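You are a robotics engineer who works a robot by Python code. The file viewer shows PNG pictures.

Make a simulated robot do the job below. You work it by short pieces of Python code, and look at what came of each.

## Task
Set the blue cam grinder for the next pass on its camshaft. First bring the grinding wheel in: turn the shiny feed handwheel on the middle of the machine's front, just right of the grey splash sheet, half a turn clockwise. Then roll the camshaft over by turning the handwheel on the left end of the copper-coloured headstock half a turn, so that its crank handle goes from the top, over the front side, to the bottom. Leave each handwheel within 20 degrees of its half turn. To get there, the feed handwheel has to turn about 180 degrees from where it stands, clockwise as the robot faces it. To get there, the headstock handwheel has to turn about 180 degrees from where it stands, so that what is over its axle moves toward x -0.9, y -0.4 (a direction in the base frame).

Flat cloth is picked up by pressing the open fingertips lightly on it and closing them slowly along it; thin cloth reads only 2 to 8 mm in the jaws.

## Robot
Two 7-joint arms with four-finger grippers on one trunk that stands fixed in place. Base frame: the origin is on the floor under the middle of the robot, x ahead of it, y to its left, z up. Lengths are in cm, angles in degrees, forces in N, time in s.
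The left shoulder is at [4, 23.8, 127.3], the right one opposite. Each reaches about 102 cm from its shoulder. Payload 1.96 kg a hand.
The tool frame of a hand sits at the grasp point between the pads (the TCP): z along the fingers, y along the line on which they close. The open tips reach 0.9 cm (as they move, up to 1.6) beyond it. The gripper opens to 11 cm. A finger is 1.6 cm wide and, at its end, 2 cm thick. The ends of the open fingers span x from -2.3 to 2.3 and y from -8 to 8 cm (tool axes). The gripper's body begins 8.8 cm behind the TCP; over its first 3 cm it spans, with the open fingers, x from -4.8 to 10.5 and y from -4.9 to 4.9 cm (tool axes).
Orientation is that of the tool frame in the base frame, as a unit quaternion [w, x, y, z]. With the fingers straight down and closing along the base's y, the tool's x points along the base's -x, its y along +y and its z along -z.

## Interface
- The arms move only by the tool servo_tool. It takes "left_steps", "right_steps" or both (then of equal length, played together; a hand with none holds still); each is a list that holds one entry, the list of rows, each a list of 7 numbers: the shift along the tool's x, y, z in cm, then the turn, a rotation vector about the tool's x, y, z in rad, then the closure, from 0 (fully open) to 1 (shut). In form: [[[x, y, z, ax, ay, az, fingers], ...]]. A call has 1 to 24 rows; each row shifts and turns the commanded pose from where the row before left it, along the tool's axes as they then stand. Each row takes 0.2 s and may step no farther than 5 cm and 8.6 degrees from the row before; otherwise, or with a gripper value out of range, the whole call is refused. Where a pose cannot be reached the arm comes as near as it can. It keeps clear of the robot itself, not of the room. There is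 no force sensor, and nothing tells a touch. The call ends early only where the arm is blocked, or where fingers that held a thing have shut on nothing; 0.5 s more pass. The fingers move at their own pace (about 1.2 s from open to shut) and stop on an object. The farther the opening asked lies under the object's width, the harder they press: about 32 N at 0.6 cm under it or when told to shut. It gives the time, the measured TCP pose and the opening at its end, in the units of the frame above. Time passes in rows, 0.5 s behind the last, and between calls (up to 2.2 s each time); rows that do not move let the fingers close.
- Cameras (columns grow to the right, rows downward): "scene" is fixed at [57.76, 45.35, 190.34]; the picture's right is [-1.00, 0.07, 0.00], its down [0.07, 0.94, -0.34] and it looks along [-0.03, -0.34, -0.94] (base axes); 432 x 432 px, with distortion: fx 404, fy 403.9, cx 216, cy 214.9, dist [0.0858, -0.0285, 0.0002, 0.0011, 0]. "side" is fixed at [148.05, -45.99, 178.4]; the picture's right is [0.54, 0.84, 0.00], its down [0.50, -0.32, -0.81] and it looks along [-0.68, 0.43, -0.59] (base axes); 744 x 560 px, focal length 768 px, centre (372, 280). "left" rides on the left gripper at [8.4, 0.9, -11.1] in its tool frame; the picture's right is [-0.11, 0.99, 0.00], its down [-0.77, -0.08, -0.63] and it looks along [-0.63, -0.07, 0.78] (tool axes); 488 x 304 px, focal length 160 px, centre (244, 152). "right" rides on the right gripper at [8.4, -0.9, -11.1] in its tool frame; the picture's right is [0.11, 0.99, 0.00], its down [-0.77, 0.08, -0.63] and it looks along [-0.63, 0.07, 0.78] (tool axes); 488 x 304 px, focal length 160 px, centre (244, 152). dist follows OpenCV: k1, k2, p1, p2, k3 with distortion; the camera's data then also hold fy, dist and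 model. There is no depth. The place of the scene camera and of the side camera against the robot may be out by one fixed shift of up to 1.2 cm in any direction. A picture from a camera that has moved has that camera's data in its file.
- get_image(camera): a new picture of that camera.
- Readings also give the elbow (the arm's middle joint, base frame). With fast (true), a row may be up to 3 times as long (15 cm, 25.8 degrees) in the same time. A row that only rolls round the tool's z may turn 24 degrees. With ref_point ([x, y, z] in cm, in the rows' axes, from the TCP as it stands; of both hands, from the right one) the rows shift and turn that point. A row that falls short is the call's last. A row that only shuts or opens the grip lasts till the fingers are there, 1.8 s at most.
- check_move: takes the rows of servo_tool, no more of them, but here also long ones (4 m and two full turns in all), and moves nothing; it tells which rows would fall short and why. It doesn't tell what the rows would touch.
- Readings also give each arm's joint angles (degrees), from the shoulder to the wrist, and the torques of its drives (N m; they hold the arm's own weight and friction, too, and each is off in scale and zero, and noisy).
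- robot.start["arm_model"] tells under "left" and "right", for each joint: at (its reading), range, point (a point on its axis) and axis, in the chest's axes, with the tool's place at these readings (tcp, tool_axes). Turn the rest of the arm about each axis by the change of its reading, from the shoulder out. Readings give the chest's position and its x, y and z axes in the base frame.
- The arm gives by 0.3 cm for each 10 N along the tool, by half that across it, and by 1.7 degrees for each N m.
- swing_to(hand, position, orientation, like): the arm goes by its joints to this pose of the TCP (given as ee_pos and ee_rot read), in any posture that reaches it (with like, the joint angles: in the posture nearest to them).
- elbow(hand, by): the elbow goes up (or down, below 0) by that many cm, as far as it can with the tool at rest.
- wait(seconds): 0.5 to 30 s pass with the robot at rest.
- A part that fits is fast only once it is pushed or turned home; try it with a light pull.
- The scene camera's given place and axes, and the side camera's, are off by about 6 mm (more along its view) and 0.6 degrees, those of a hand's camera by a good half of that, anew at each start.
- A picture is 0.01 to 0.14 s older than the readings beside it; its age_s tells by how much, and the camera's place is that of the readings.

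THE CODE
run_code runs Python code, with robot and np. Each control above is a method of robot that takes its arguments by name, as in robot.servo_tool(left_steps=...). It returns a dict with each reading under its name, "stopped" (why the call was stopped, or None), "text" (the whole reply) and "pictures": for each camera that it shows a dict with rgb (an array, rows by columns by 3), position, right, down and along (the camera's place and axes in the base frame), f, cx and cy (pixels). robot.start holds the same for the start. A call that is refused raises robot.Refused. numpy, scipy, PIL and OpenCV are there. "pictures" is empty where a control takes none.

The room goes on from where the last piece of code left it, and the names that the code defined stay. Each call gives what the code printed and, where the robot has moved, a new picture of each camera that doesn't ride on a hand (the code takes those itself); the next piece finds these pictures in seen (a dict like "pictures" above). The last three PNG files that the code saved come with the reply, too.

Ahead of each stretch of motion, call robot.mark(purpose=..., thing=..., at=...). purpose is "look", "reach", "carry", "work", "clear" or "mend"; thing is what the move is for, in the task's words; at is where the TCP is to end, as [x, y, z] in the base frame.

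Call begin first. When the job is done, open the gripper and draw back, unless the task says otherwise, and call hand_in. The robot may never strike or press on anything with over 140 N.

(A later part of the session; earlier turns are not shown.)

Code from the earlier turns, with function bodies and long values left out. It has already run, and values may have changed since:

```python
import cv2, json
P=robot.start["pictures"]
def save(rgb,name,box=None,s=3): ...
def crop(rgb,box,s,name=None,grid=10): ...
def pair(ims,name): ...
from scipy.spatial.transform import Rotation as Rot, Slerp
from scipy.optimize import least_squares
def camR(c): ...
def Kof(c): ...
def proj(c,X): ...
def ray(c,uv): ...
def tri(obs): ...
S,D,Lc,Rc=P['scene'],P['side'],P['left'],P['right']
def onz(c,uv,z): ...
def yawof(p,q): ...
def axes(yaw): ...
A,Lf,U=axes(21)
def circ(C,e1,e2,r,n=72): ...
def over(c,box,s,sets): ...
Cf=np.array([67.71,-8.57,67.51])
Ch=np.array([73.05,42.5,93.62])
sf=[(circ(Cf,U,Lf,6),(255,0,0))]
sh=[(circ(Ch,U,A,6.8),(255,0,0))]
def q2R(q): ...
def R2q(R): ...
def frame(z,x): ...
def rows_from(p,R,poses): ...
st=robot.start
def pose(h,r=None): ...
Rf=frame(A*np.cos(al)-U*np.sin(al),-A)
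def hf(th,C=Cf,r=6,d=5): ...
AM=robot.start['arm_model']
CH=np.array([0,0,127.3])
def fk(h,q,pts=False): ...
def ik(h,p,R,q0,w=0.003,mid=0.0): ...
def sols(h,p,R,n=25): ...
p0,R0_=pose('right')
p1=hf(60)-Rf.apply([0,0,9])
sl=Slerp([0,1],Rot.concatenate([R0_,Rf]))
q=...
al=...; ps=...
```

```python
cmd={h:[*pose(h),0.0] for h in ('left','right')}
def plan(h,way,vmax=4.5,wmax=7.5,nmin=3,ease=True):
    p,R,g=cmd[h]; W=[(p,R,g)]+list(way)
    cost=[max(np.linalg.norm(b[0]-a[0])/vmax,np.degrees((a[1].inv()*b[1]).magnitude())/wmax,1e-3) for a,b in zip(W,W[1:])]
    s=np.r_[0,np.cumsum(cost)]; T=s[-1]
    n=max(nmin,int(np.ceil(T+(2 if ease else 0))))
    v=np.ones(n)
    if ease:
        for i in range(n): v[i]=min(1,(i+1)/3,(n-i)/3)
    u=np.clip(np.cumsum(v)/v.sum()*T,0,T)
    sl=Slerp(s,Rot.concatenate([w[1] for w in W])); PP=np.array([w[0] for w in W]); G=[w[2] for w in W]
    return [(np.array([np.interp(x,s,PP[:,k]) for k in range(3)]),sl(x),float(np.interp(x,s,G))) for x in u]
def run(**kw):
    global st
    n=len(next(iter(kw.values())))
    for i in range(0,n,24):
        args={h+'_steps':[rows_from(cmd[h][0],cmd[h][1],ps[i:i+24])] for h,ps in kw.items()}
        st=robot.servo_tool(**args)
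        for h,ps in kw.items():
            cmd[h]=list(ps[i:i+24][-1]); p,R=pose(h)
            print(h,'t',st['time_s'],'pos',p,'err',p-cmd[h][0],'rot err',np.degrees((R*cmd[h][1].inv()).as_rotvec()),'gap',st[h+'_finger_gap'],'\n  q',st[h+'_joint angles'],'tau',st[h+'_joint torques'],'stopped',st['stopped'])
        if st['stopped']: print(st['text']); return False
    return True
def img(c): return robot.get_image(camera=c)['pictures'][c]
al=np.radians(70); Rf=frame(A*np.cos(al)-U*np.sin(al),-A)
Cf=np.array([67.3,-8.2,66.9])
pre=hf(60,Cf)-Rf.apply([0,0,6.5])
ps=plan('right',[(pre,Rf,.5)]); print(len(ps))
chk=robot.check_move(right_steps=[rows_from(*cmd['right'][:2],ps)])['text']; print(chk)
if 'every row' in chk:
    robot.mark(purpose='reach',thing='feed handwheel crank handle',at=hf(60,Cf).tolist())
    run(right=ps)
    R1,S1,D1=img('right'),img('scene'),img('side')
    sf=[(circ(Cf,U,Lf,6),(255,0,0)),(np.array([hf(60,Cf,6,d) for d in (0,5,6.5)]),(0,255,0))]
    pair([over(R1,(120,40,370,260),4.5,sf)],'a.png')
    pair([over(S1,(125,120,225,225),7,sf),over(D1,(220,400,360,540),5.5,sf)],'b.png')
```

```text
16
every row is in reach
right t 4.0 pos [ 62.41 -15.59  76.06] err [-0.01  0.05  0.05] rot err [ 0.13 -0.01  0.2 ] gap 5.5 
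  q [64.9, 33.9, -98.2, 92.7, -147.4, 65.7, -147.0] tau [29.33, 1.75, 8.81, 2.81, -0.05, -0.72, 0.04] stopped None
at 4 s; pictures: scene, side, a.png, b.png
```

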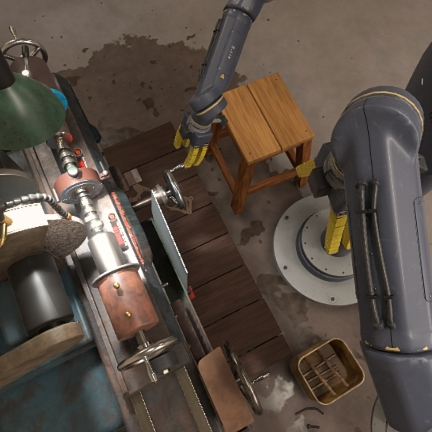

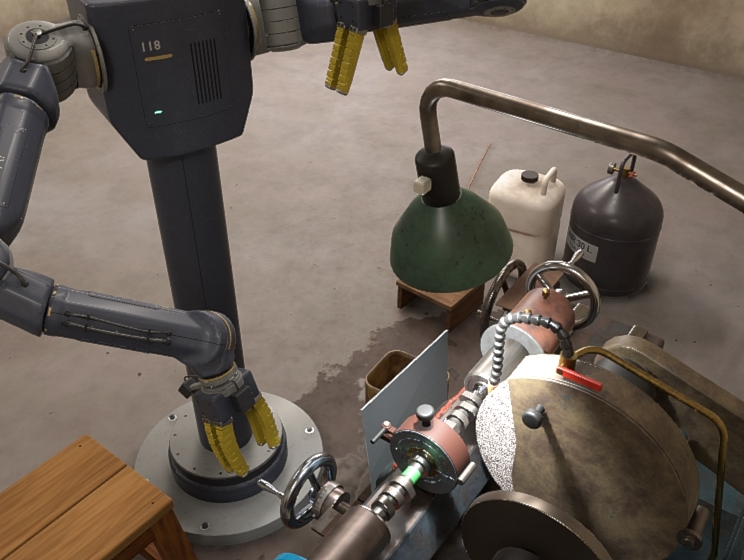

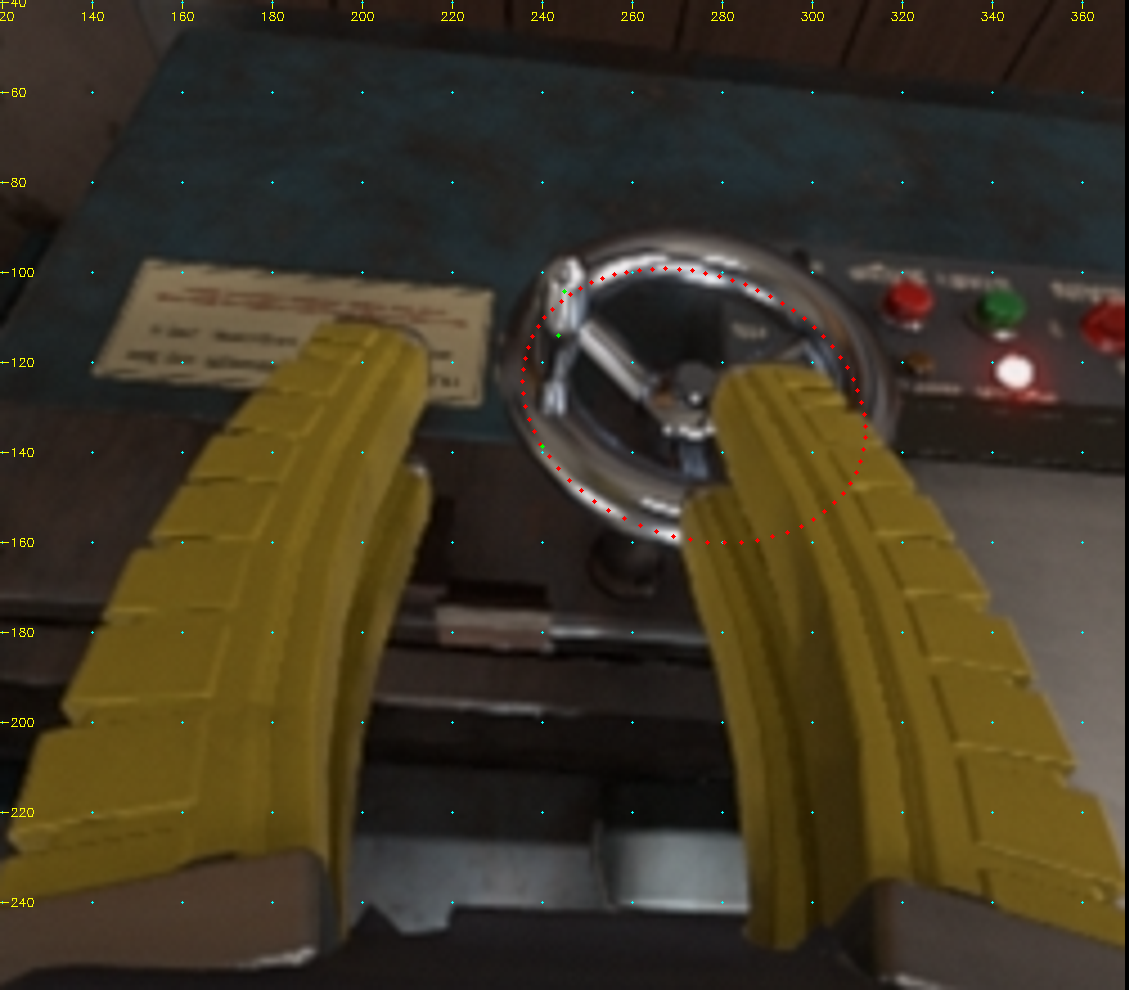

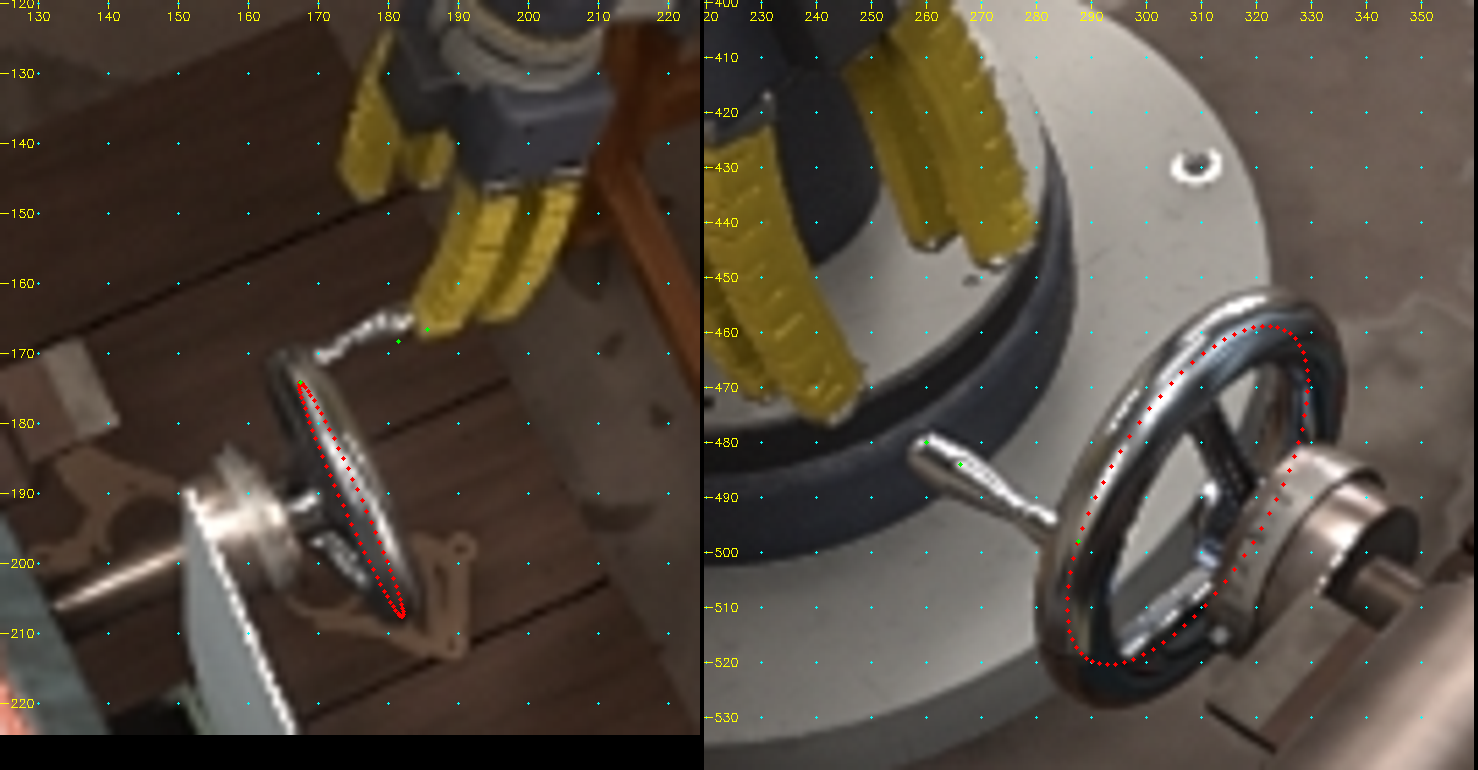

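```python
def bright(c,g=.65):
    d=dict(c); d['rgb']=(255*(np.asarray(c['rgb'])/255.)**g).astype(np.uint8); return d
p,R=pose('right')
tips=np.array([p+R.apply([x,y,1.4]) for x in (-2.3,-.7,.7,2.3) for y in (-2.75,2.75)]+[p])
pair([over(bright(R1),(185,80,325,175),11,[(tips,(255,0,0))])],'a.png')
pair([over(S1,(160,125,215,180),13,[(tips,(255,0,0))]),over(D1,(215,420,295,505),9,[(tips,(255,0,0))])],'b.png')
save(bright(R1)['rgb'],'c.png',s=3)
```

```text
at 4 s; pictures: a.png, b.png, c.png
```

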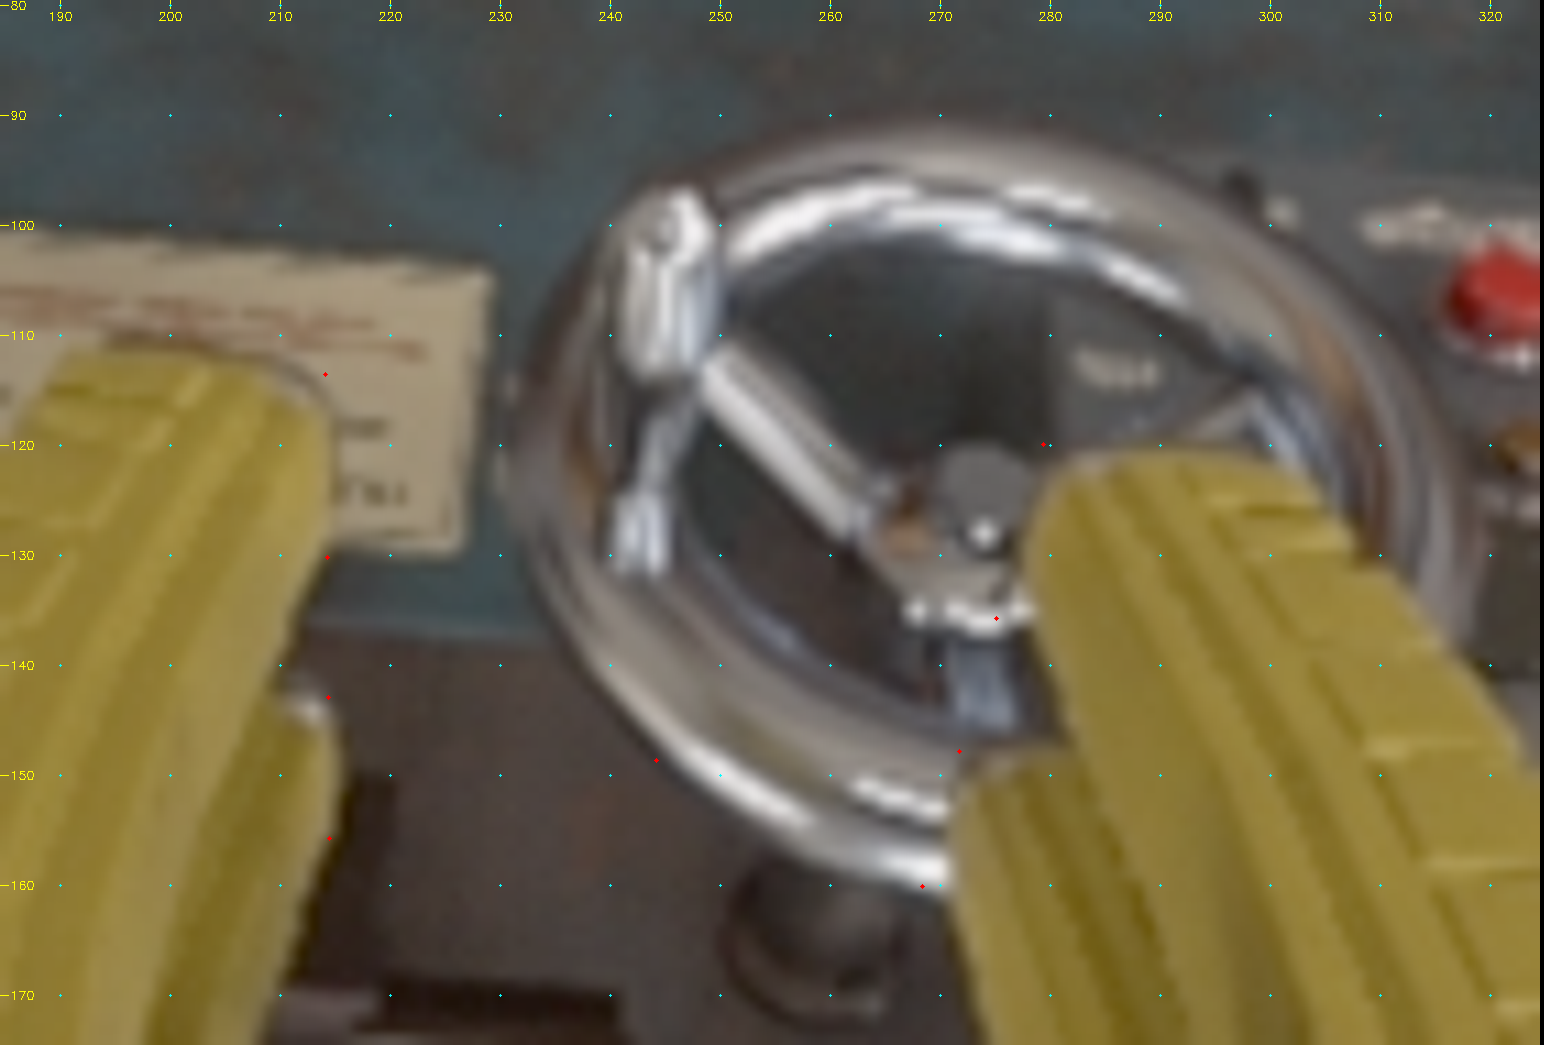

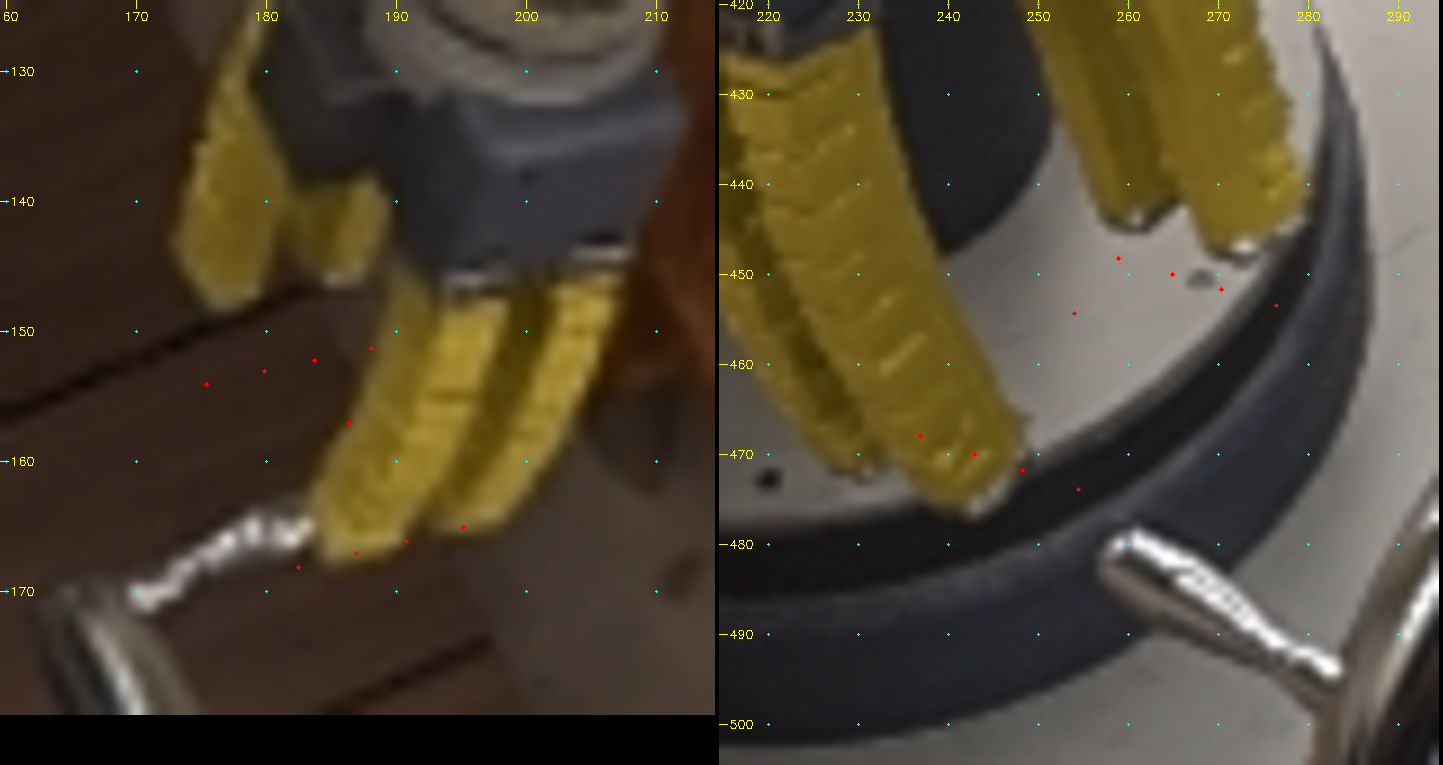

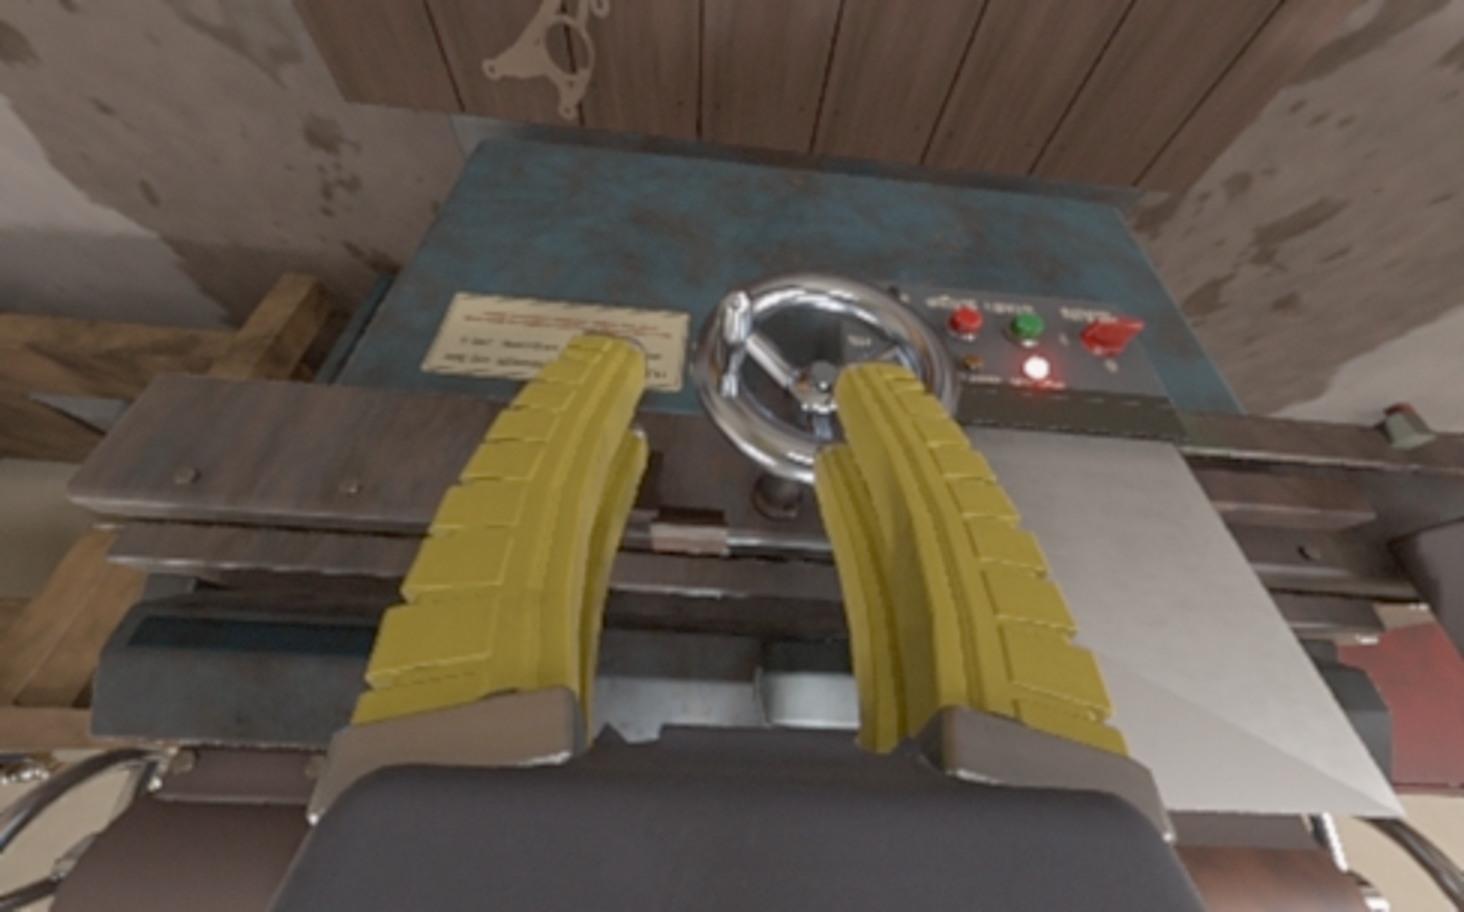

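```python
def adj(c,e):
    d=dict(c); M=camR(c); d['position']=c['position']+e[:3]@M
    M2=Rot.from_rotvec(np.radians(e[3:6])).as_matrix()@M
    d['right'],d['down'],d['along']=M2; return d
def raydist(c,uvs,X):
    out=[]
    for uv in uvs:
        r=ray(c,uv); V=X-c['position']; out.append(np.linalg.norm(V-np.outer(V@r,r),axis=1).min())
    return np.array(out)
rimR=[(229.7,122),(232,111),(238,101.5),(252,93),(268,90.3),(285,93),(300,100.5),(311,111),(318,124),(318.5,136),(232,132),(238,142.5),(248,152.5),(260,159),(269,161.3),(262,102.7),(270,102.3),(280,104.3),(290,108.5),(254,134.5),(261,141),(268,144),(247.3,122)]
rimD=[(279.7,510),(282,495),(288,480.5),(300,464),(311,454.5),(322,451.5),(332,456),(336.3,468),(283,523),(292,528.3),(303,526),(293.5,508),(296,496),(303,482),(312,471),(321,466.3)]
rimS=[(162.5,172),(165,169),(173,175),(180,189),(184.3,203),(182,208.5),(164,180)]
pR1,RR1=pose('right')
def res(x):
    C=x[:3]; yaw,Rr,rt,th,rh,ln=x[3:9]; A,Lf,U=axes(yaw)
    s,d,r1,r0,l0=adj(S,x[9:15]),adj(D,x[15:21]),adj(R1,x[21:27]),adj(Rc,x[21:27]),adj(Lc,x[27:33])
    X=circ(C,U,Lf,Rr,720); t=np.radians(th); H=lambda k:C-A*k+rh*(U*np.cos(t)-Lf*np.sin(t))
    o=[(raydist(r1,rimR,X)-rt)/.1,(raydist(d,rimD,X)-rt)/.1,(raydist(s,rimS,X)-rt)/.2]
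    for c,uv,sg in [(s,(185,164.3),.7),(d,(257.5,481),.7),(r1,(245,100),1),(r0,(216,113),1),(l0,(154,108),1)]: o.append((proj(c,H(ln))[0]-uv)/sg)
    o.append((proj(r1,H(rt))[0]-(242.5,131))/1)
    o.append((proj(d,H(rt))[0]-(284,497.5))/2)
    T=lambda *v:pR1+RR1.apply(v)
    o.append((proj(d,[T(-1.5,-3.7,1.2),T(-1.5,3.7,1.2),T(1.5,3.7,1.2),T(1.5,-3.7,1.2)]).mean(0)-np.mean([(242,472),(273.5,444),(262,441.5),(230,468.5)],0))/1.2)
    o.append((proj(s,[T(-1.5,-3.7,1.2),T(-1.5,3.7,1.2),T(1.5,3.7,1.2),T(1.5,-3.7,1.2)]).mean(0)-np.mean([(176.5,145),(187,165),(195.5,162.7),(185,143.3)],0))/3)
    o.append((proj(r1,[T(1.5,-2.75,.8),T(1.5,2.75,.8),T(-1.5,-2.75,.8),T(-1.5,2.75,.8)])[:,:1].mean(0)-np.mean([215,277.7,215.3,270.5]))/1)
    o+= [x[9:12]/.8,x[12:15]/.45,x[15:18]/.8,x[18:21]/.45,x[21:24]/.2,x[24:27]/.25,x[27:30]/.25,x[30:33]/.25,[(yaw-21)/.7]]
    return np.concatenate(o)
sol=least_squares(res,np.r_[Cf,21,6,1,60,6,6.5,np.zeros(24)],loss='soft_l1',diff_step=None)
xf=sol.x; print(xf[:9],'\n',xf[9:].reshape(4,6),'\n',np.sqrt(np.diag(np.linalg.inv(sol.jac.T@sol.jac)))[:9],'\n',sol.fun)
r1=adj(R1,xf[21:27])
print(yawof(onz(r1,(345/3,99/3),2),onz(r1,(1178/3,193/3),2)),yawof(onz(r1,(162/3,374/3),72),onz(r1,(1400/3,421/3),72)),yawof(onz(r1,(72/3,501/3),76),onz(r1,(1440/3,468/3),76)))
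```

```text
[67.72 -7.72 65.69 21.34  6.09  1.17 59.81  6.3   6.8 ] 
 [[-0.11  0.65 -0.15  0.39 -0.07  0.05]
 [ 0.55  0.79  0.64  0.14 -0.22 -0.81]
 [-0.05  0.03 -0.17  0.15  0.01  0.  ]
 [ 0.03  0.04  0.03  0.06 -0.05  0.02]] 
 [0.17 0.14 0.24 0.51 0.07 0.03 1.21 0.14 0.13] 
 [ 0.85 -0.06 -0.25 -0.98 -0.82 -0.74 -1.01 -1.14 -0.27 -0.25  0.35  0.15  0.62  0.58 -0.06 -1.85 -1.92 -1.64 -2.15  2.18  0.33  0.39  3.62 -0.64
  0.18  0.75  0.45  0.94  0.23  0.12  0.59 -0.24  0.21  0.83  0.81 -0.3  -0.65 -0.48  1.79  0.19 -0.25  0.64  1.1  -0.21 -1.08  1.27 -0.11 -0.98
  0.59 -0.5   0.49 -0.34 -0.27  0.84  0.19  0.32 -1.15 -0.91 -0.91 -0.85 -0.   -0.28 -0.21  0.16 -0.1  -0.14  0.81 -0.18  0.86 -0.16  0.11  0.69
  0.99  0.8   0.31 -0.49 -1.79 -0.26  0.15 -0.86  0.62  0.03  0.01  0.1   0.17  0.1   0.26 -0.21  0.08  0.49]
21.854355694900693 25.986342088860457 33.823690935219595
at 4 s; pictures: none, as the robot has not moved
```

```python
rimR=rimR[:15]
sol=least_squares(res,xf,loss='soft_l1')
xf=sol.x; print(xf[:9],'\n',xf[9:].reshape(4,6),'\n',np.sqrt(np.diag(np.linalg.inv(sol.jac.T@sol.jac)))[:9],'\n',sol.fun)
s_,d_,r1=adj(S1,xf[9:15]),adj(D1,xf[15:21]),adj(R1,xf[21:27])
A,Lf,U=axes(xf[3]); Cf=xf[:3]
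sf=[(circ(Cf,U,Lf,xf[4]),(255,0,0)),(np.array([hf(xf[6],Cf,xf[7],d) for d in (0,1,2,3,4,5,6,xf[8])]+[Cf+A*k for k in (0,2,5,10,15)]),(0,255,0)),(tips,(255,0,255))]
pair([over(bright(r1),(185,80,325,175),10,sf)],'a.png')
pair([over(s_,(125,120,225,225),7,sf),over(d_,(220,400,360,540),6,sf)],'b.png')
pl,Rl=pose('left'); tl=np.array([pl+Rl.apply([x,y,.9]) for x in (-2.3,-.7,.7,2.3) for y in (-5.8,5.8)])
p0,R0_=pose('right',robot.start); tr=np.array([p0+R0_.apply([x,y,.9]) for x in (-2.3,-.7,.7,2.3) for y in (-5.8,5.8)])
pair([over(d_,(315,40,420,105),6,[(tl,(255,0,0))]),over(adj(D,xf[15:21]),(115,60,240,135),6,[(tr,(255,0,0))]),over(s_,(315,225,360,265),6,[(tl,(255,0,0))]),over(adj(S,xf[9:15]),(305,40,350,85),6,[(tr,(255,0,0))])],'c.png')
```

```text
[67.75 -7.73 65.73 21.38  6.06  1.2  60.26  6.24  6.83] 
 [[-0.11  0.64 -0.16  0.39 -0.06  0.06]
 [ 0.58  0.78  0.56  0.14 -0.21 -0.77]
 [-0.05  0.03 -0.2   0.07  0.01 -0.01]
 [ 0.03  0.04  0.03  0.06 -0.05  0.02]] 
 [0.17 0.14 0.24 0.51 0.07 0.04 1.2  0.14 0.12] 
 [ 0.63  0.06  0.17 -0.29 -0.04  0.05 -0.26 -0.5   0.2  -0.01 -0.1  -0.48 -0.11 -0.17 -0.79 -0.82 -0.06  0.5   0.22  0.78  0.2   0.21  0.64 -0.25
  0.29  0.88  0.43 -0.62 -0.97 -0.84  1.32  0.04 -0.26  0.58  1.03 -0.27 -1.03  1.06 -0.   -0.83  0.52 -0.45  0.48 -0.3  -0.25  1.05  0.2   0.3
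 -1.12 -0.88 -0.93 -0.83 -0.01 -0.33 -0.2   0.18 -0.12 -0.13  0.8  -0.21  0.86 -0.14  0.13  0.73  0.97  0.7   0.3  -0.46 -1.7  -0.25  0.16 -0.99
  0.28  0.04 -0.02  0.11  0.16  0.1   0.24 -0.22  0.07  0.55]
at 4 s; pictures: a.png, b.png, c.png
```

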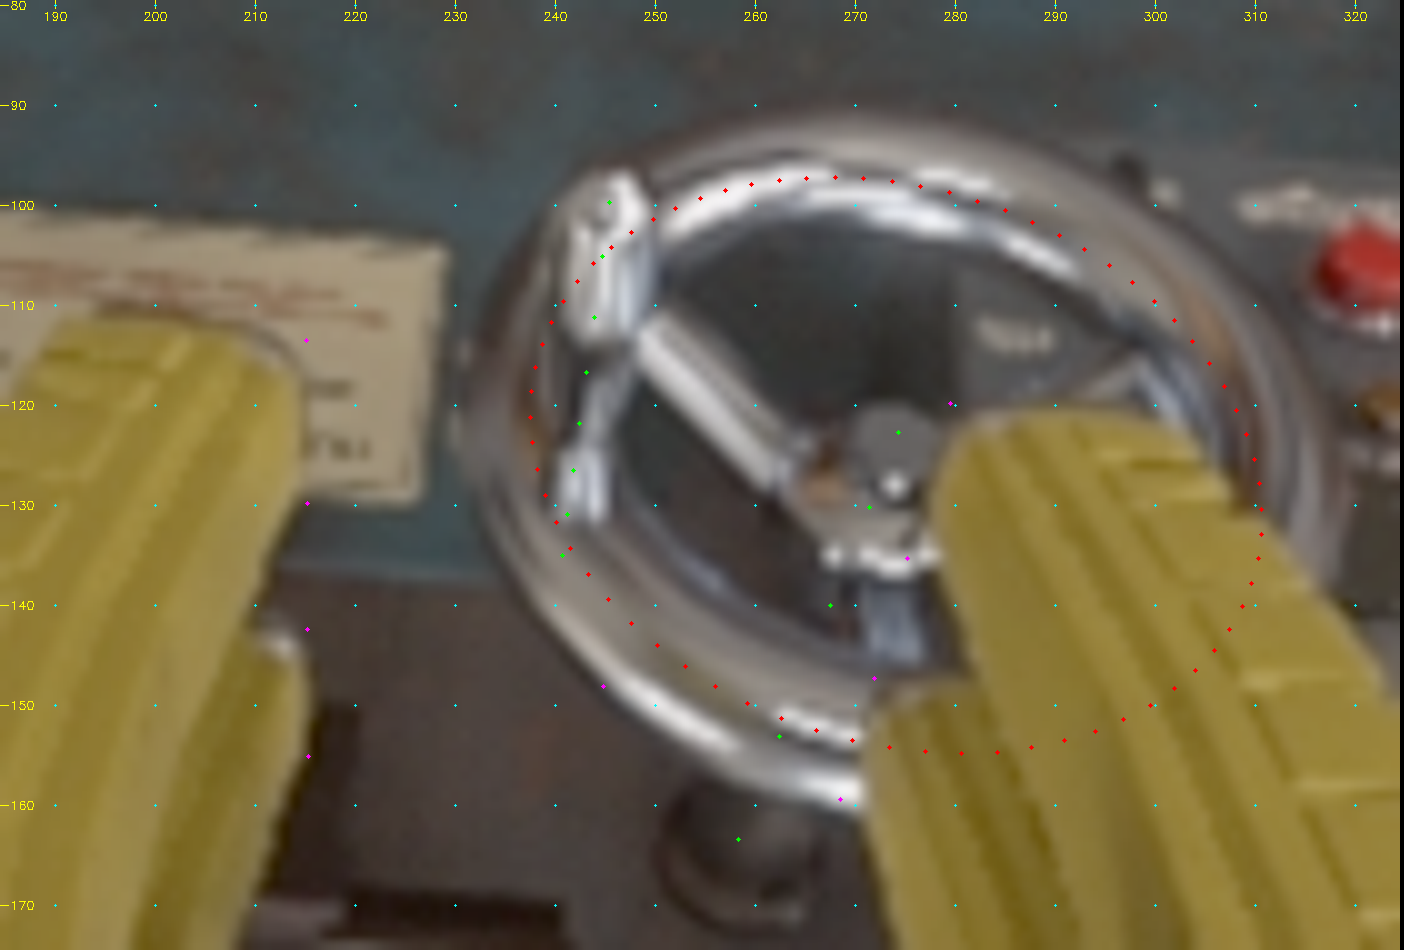

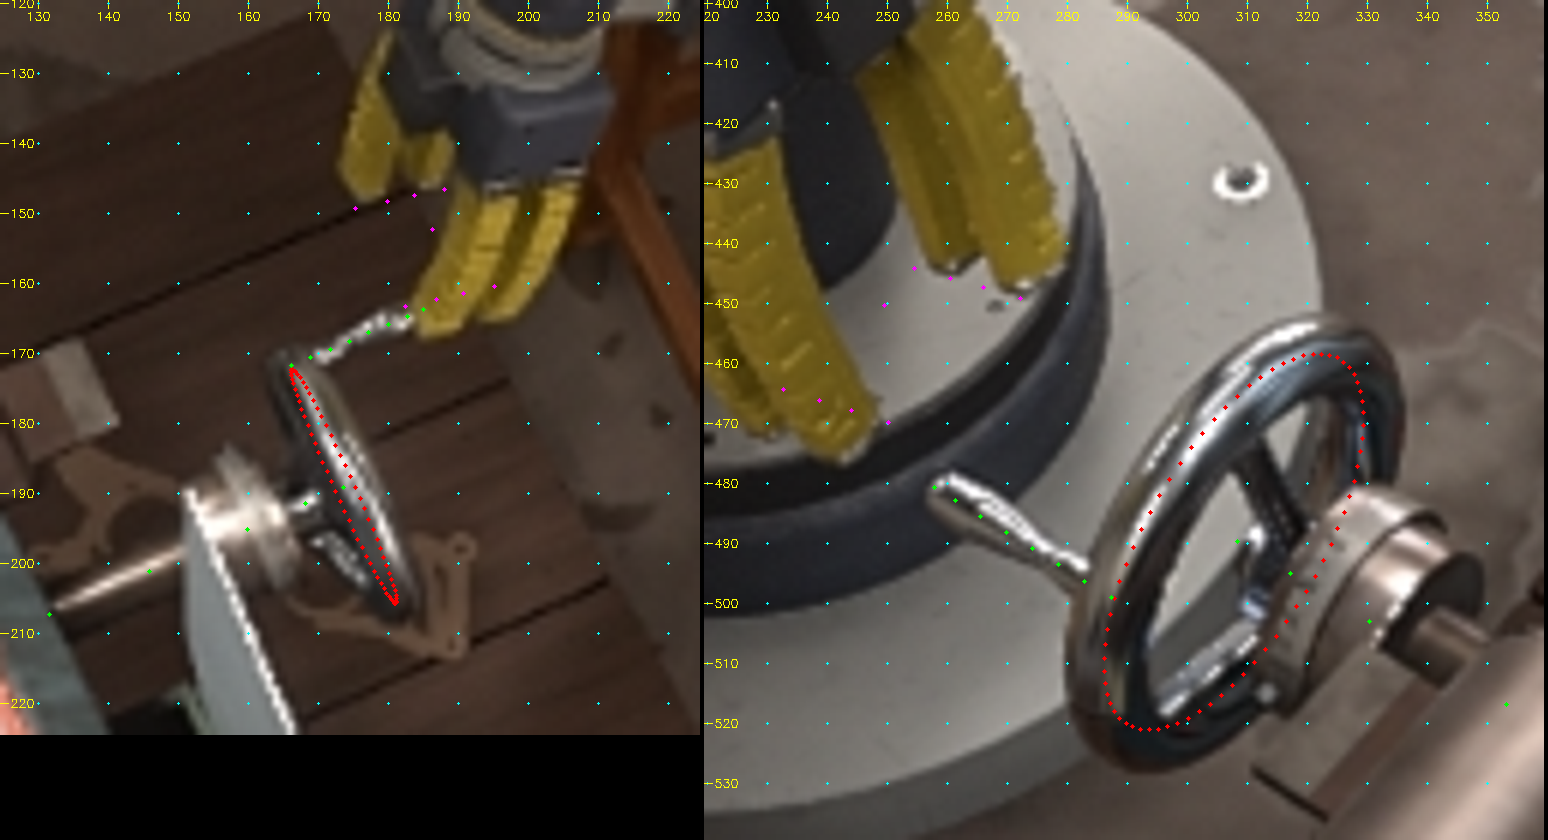

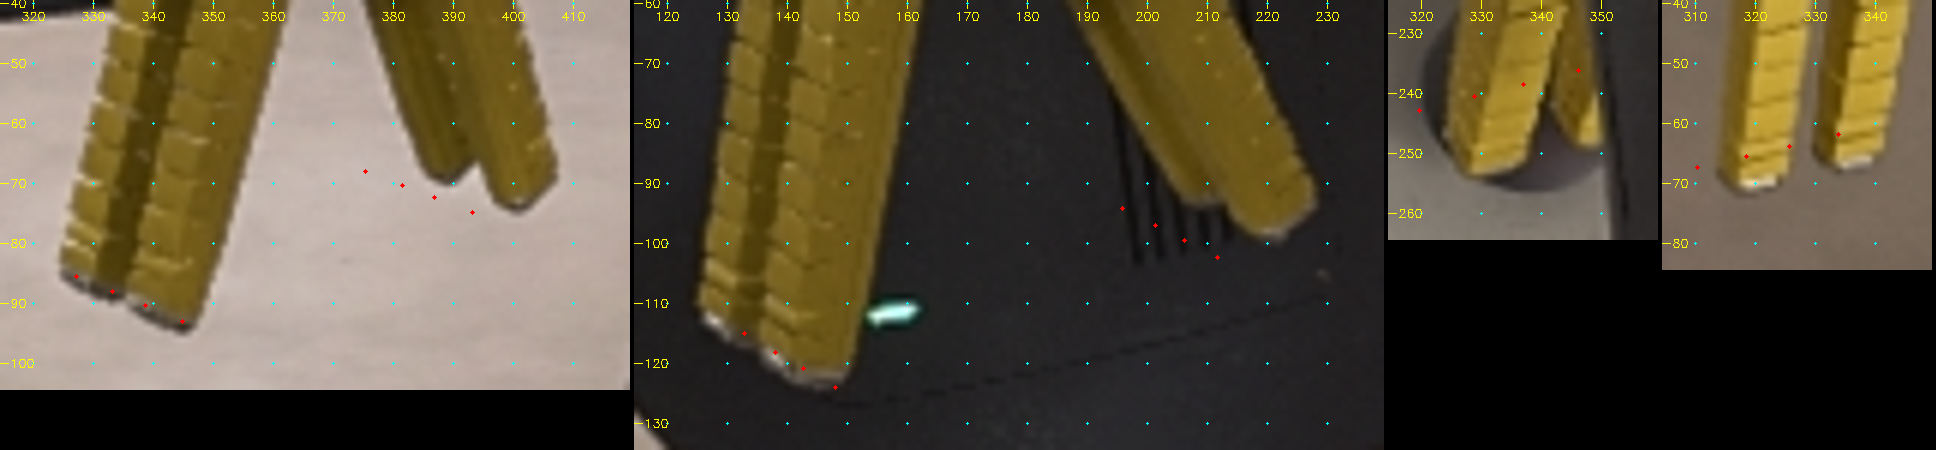

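```python
pl0,Rl0=pose('left',robot.start)
def res2(x):
    o=[res(x)]
    s,d,r1,r0,l0=adj(S,x[9:15]),adj(D,x[15:21]),adj(R1,x[21:27]),adj(Rc,x[21:27]),adj(Lc,x[27:33])
    E=np.array([(1.5,-6.9,.5),(-1.5,-6.9,.5),(1.5,6.9,.5),(-1.5,6.9,.5)])
    o.append((proj(d,pl0+Rl0.apply(E)).mean(0)-np.mean([(329.5,87),(341.5,92),(390,66),(401.5,70.5)],0))/1.2)
    o.append((proj(d,p0+R0_.apply(E)).mean(0)-np.mean([(132,113.5),(143,120),(210.5,90),(220.5,95.5)],0))/1.2)
    o.append((proj(s,pl0+Rl0.apply(E[3]))[0]-(331,249))/np.array([1.5,3]))
    o.append((proj(s,p0+R0_.apply(E[2:])).mean(0)-(327.3,66))/np.array([1.5,3]))
    for obs in ([(s,(151.5,189.5)),(d,(361,408)),(r0,(242.5,157)),(l0,(181.5,149.5))],[(s,(187,272)),(d,(447,330)),(r0,(301,155)),(l0,(242,135)),(r1,(467,271))],[(s,(154,381)),(d,(581,250)),(l0,(303.5,176))],[(s,(128,314)),(d,(545.5,291.5)),(l0,(266.5,183))]):
        X,_=tri(obs)
        for c,uv in obs: o.append((proj(c,X)[0]-uv)/(3 if c is r1 else 1))
    return np.concatenate(o)
sol=least_squares(res2,xf,loss='soft_l1')
xf=sol.x; print(xf[:9],'\n',xf[9:].reshape(4,6),'\n',np.sqrt(np.diag(np.linalg.inv(sol.jac.T@sol.jac)))[:9],'\n',sol.fun)
```

```text
[67.75 -7.78 65.93 21.57  6.04  1.19 60.97  6.16  6.78] 
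 [[-0.48  0.63  0.74  0.33 -0.17 -0.  ]
 [ 0.34  0.99  0.91 -0.   -0.09 -0.09]
 [-0.04  0.1  -0.25  0.24  0.08 -0.01]
 [ 0.1   0.09 -0.16  0.12 -0.14  0.03]] 
 [0.17 0.13 0.22 0.49 0.07 0.04 1.26 0.13 0.13] 
 [ 0.67  0.16  0.29 -0.22 -0.07 -0.06 -0.4  -0.6   0.18  0.06 -0.12 -0.55 -0.2  -0.23 -0.82 -1.   -0.12  0.59  0.5   1.1   0.41  0.11  0.44 -0.33
  0.53  1.28  0.71 -0.49 -1.03 -1.03  1.12 -0.09 -0.46  0.46  0.8  -0.52 -1.06  0.98 -0.07 -0.87  0.96 -0.68  0.27 -0.36 -0.14  0.64 -0.15  0.29
 -1.09 -1.22 -0.87 -0.83  0.44 -0.55 -0.13  0.19 -0.01 -0.6   0.78  0.93  0.74 -0.37 -0.    0.43  1.24  1.14 -0.01 -0.19 -0.19 -0.21  0.48 -1.25
  0.97  0.31 -0.04  0.41  0.35 -0.64  0.47 -0.57  0.1   0.82 -0.35 -0.35 -0.26 -0.11 -0.34 -0.26 -0.1   0.2   0.15  0.18 -0.17  0.26 -0.07  0.75
 -0.07 -0.66  0.27  1.48  0.1  -0.5  -0.59  0.1  -0.61 -0.04  0.31  0.17 -0.53 -2.33 -0.67  1.39  1.93  0.3   0.31  0.26  0.13  0.05 -0.2   0.12]
at 4 s; pictures: none, as the robot has not moved
```

```python
A,Lf,U=axes(21.5); Cf=np.array([67.75,-7.78,65.9]); rf=6.1; th0=60.5
Rf=frame(A*np.cos(al)-U*np.sin(al),-A)
gf=lambda th: hf(th,Cf,rf,5.0)+Rf.apply([0,0,.3])
robot.mark(purpose='reach',thing='feed handwheel crank handle',at=gf(th0).tolist())
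ps=plan('right',[(gf(th0),Rf,.65)],vmax=2)+[(gf(th0),Rf,.91)]
run(right=ps)
R2,S2,D2=img('right'),img('scene'),img('side')
def showfeed(R_,S_,D_,th):
    sf=[(circ(Cf,U,Lf,6.05,37),(255,0,0)),(np.array([hf(th,Cf,rf,d) for d in (0,1.2,5,6.8)]),(0,255,0))]
    pair([over(bright(adj(R_,xf[21:27])),(130,70,370,240),5.5,sf)],'a.png')
    pair([over(adj(S_,xf[9:15]),(135,130,235,235),7,sf),over(adj(D_,xf[15:21]),(220,410,360,550),5.5,sf)],'b.png')
showfeed(R2,S2,D2,th0)
print(robot.check_move(right_steps=[rows_from(*cmd['right'][:2],[(gf(th0+t),Rf,.91) for t in range(10,191,10)])])['text'])
```

```text
right t 6.4 pos [ 65.05 -14.52  68.64] err [-0.09 -0.01  0.02] rot err [0.12 0.22 0.17] gap 1.2 
  q [61.3, 27.0, -100.9, 77.1, -142.5, 55.0, -148.7] tau [28.47, 1.24, 8.27, 2.08, 0.13, -0.76, -0.01] stopped None
every row is in reach
at 6 s; pictures: scene, side, a.png, b.png
```

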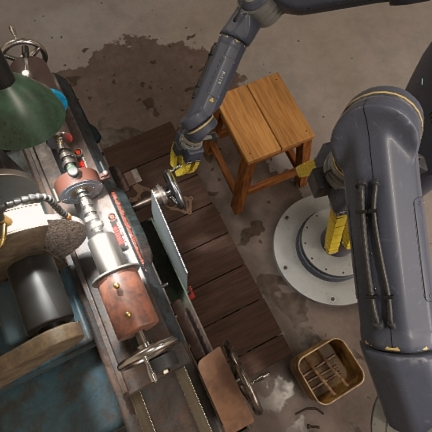

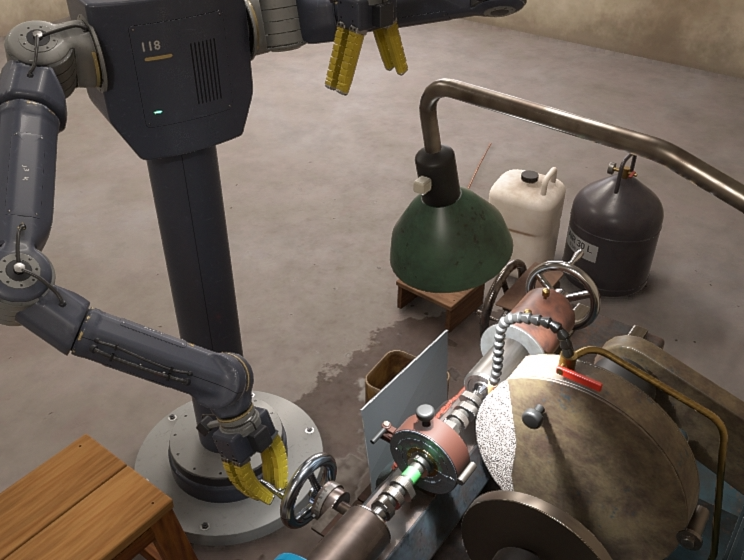

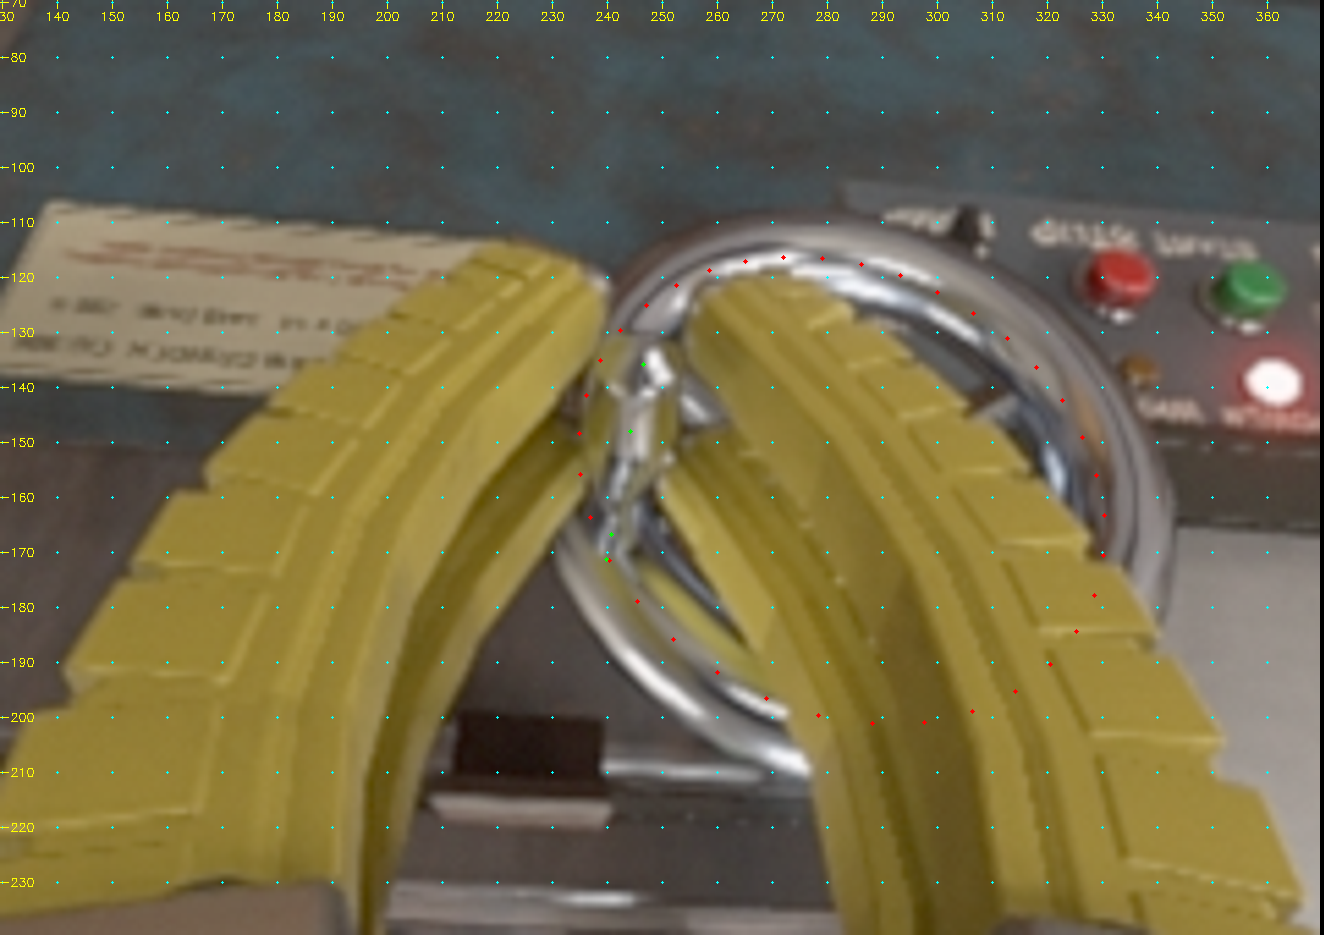

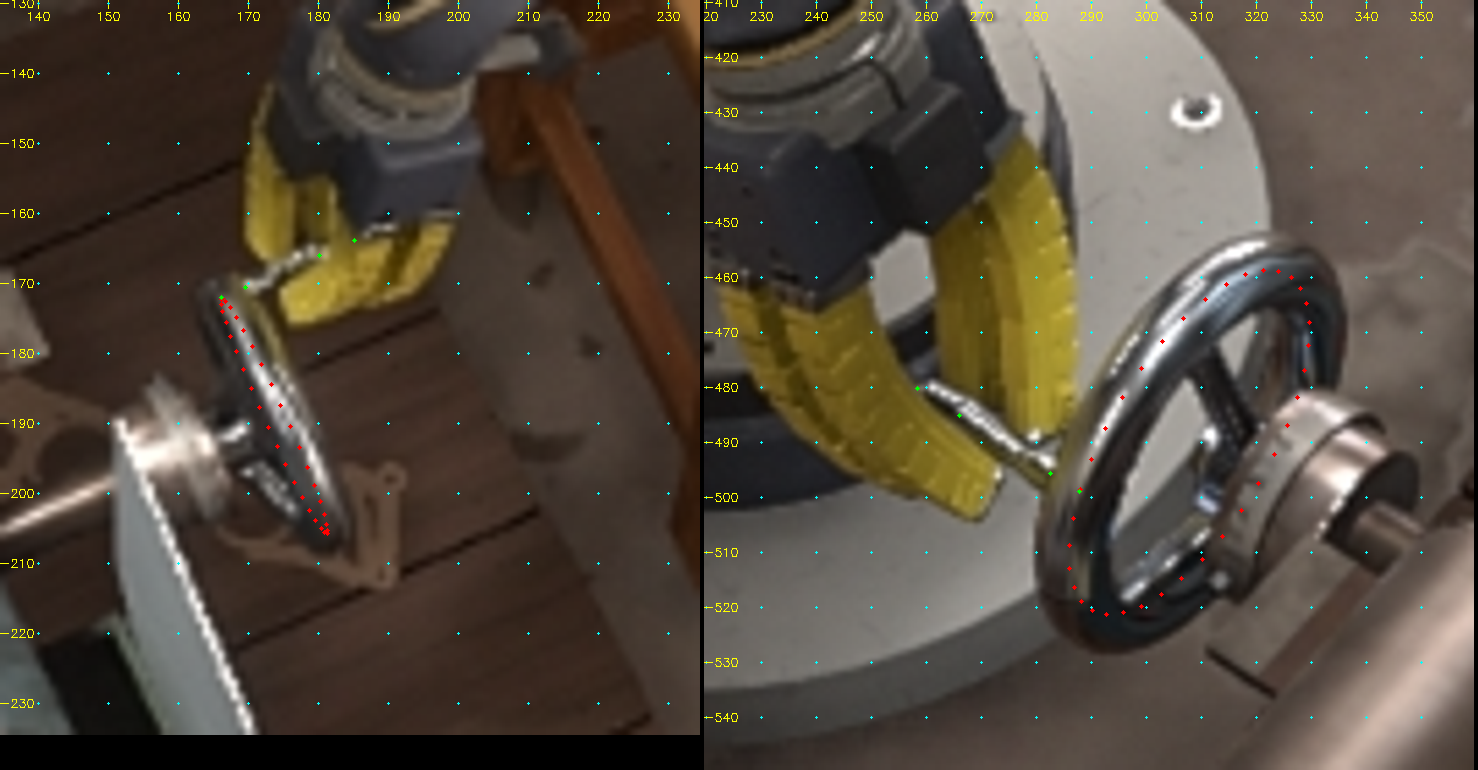

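```python
robot.mark(purpose='work',thing='feed handwheel',at=gf(th0+180).tolist())
ps=[(gf(th0+t),Rf,1.0) for t in (0,3,8,15,23,31,39,47,54,58,60)]
run(right=ps)
R3,S3,D3=img('right'),img('scene'),img('side'); showfeed(R3,S3,D3,th0+60)
```

```text
right t 8.9 pos [ 65.28 -14.71  63.69] err [ 0.16 -0.24  1.17] rot err [0.12 0.22 0.17] gap 0.01 
  q [57.3, 24.2, -100.7, 68.6, -140.6, 49.1, -150.7] tau [28.95, 1.16, 7.38, 1.77, 0.23, -0.85, -0.05] stopped stopped in row 9 (right hand): the held thing left the tool; the commanded pose is now the measured one
time_s: 8.9
left_ee_pos: [38.08, 23.31, 126.19]
left_ee_rot: [0.0, -0.091, 0.996, 0.0]
left_finger_gap: 11.0
left_joint angles: [104.2, 48.8, -66.6, 129.6, -113.5, 140.0, -135.4]
left_joint torques: [20.36, -1.33, 8.66, -4.84, 0.11, 0.05, 0.02]
left_elbow: [33.95, 55.1, 136.37]
right_ee_pos: [65.28, -14.71, 63.69]
right_ee_rot: [0.169, -0.185, 0.968, 0.034]
right_finger_gap: 0.01
right_joint angles: [57.3, 24.2, -100.7, 68.6, -140.6, 49.1, -150.7]
right_joint torques: [28.95, 1.16, 7.38, 1.77, 0.23, -0.85, -0.05]
right_elbow: [38.79, -38.88, 104.32]
right joints allow a turn about the tool's z of: [350.0, -60.0]
chest position: [0.06, 0.06, 127.31]
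chest axes: [[1.0, -0.0001, 0.0], [0.0001, 1.0, 0.0], [0.0, 0.0, 1.0]]
stopped in row 9 (right hand): the held thing left the tool; the commanded pose is now the measured one
at 9 s; pictures: scene, side, a.png, b.png
```

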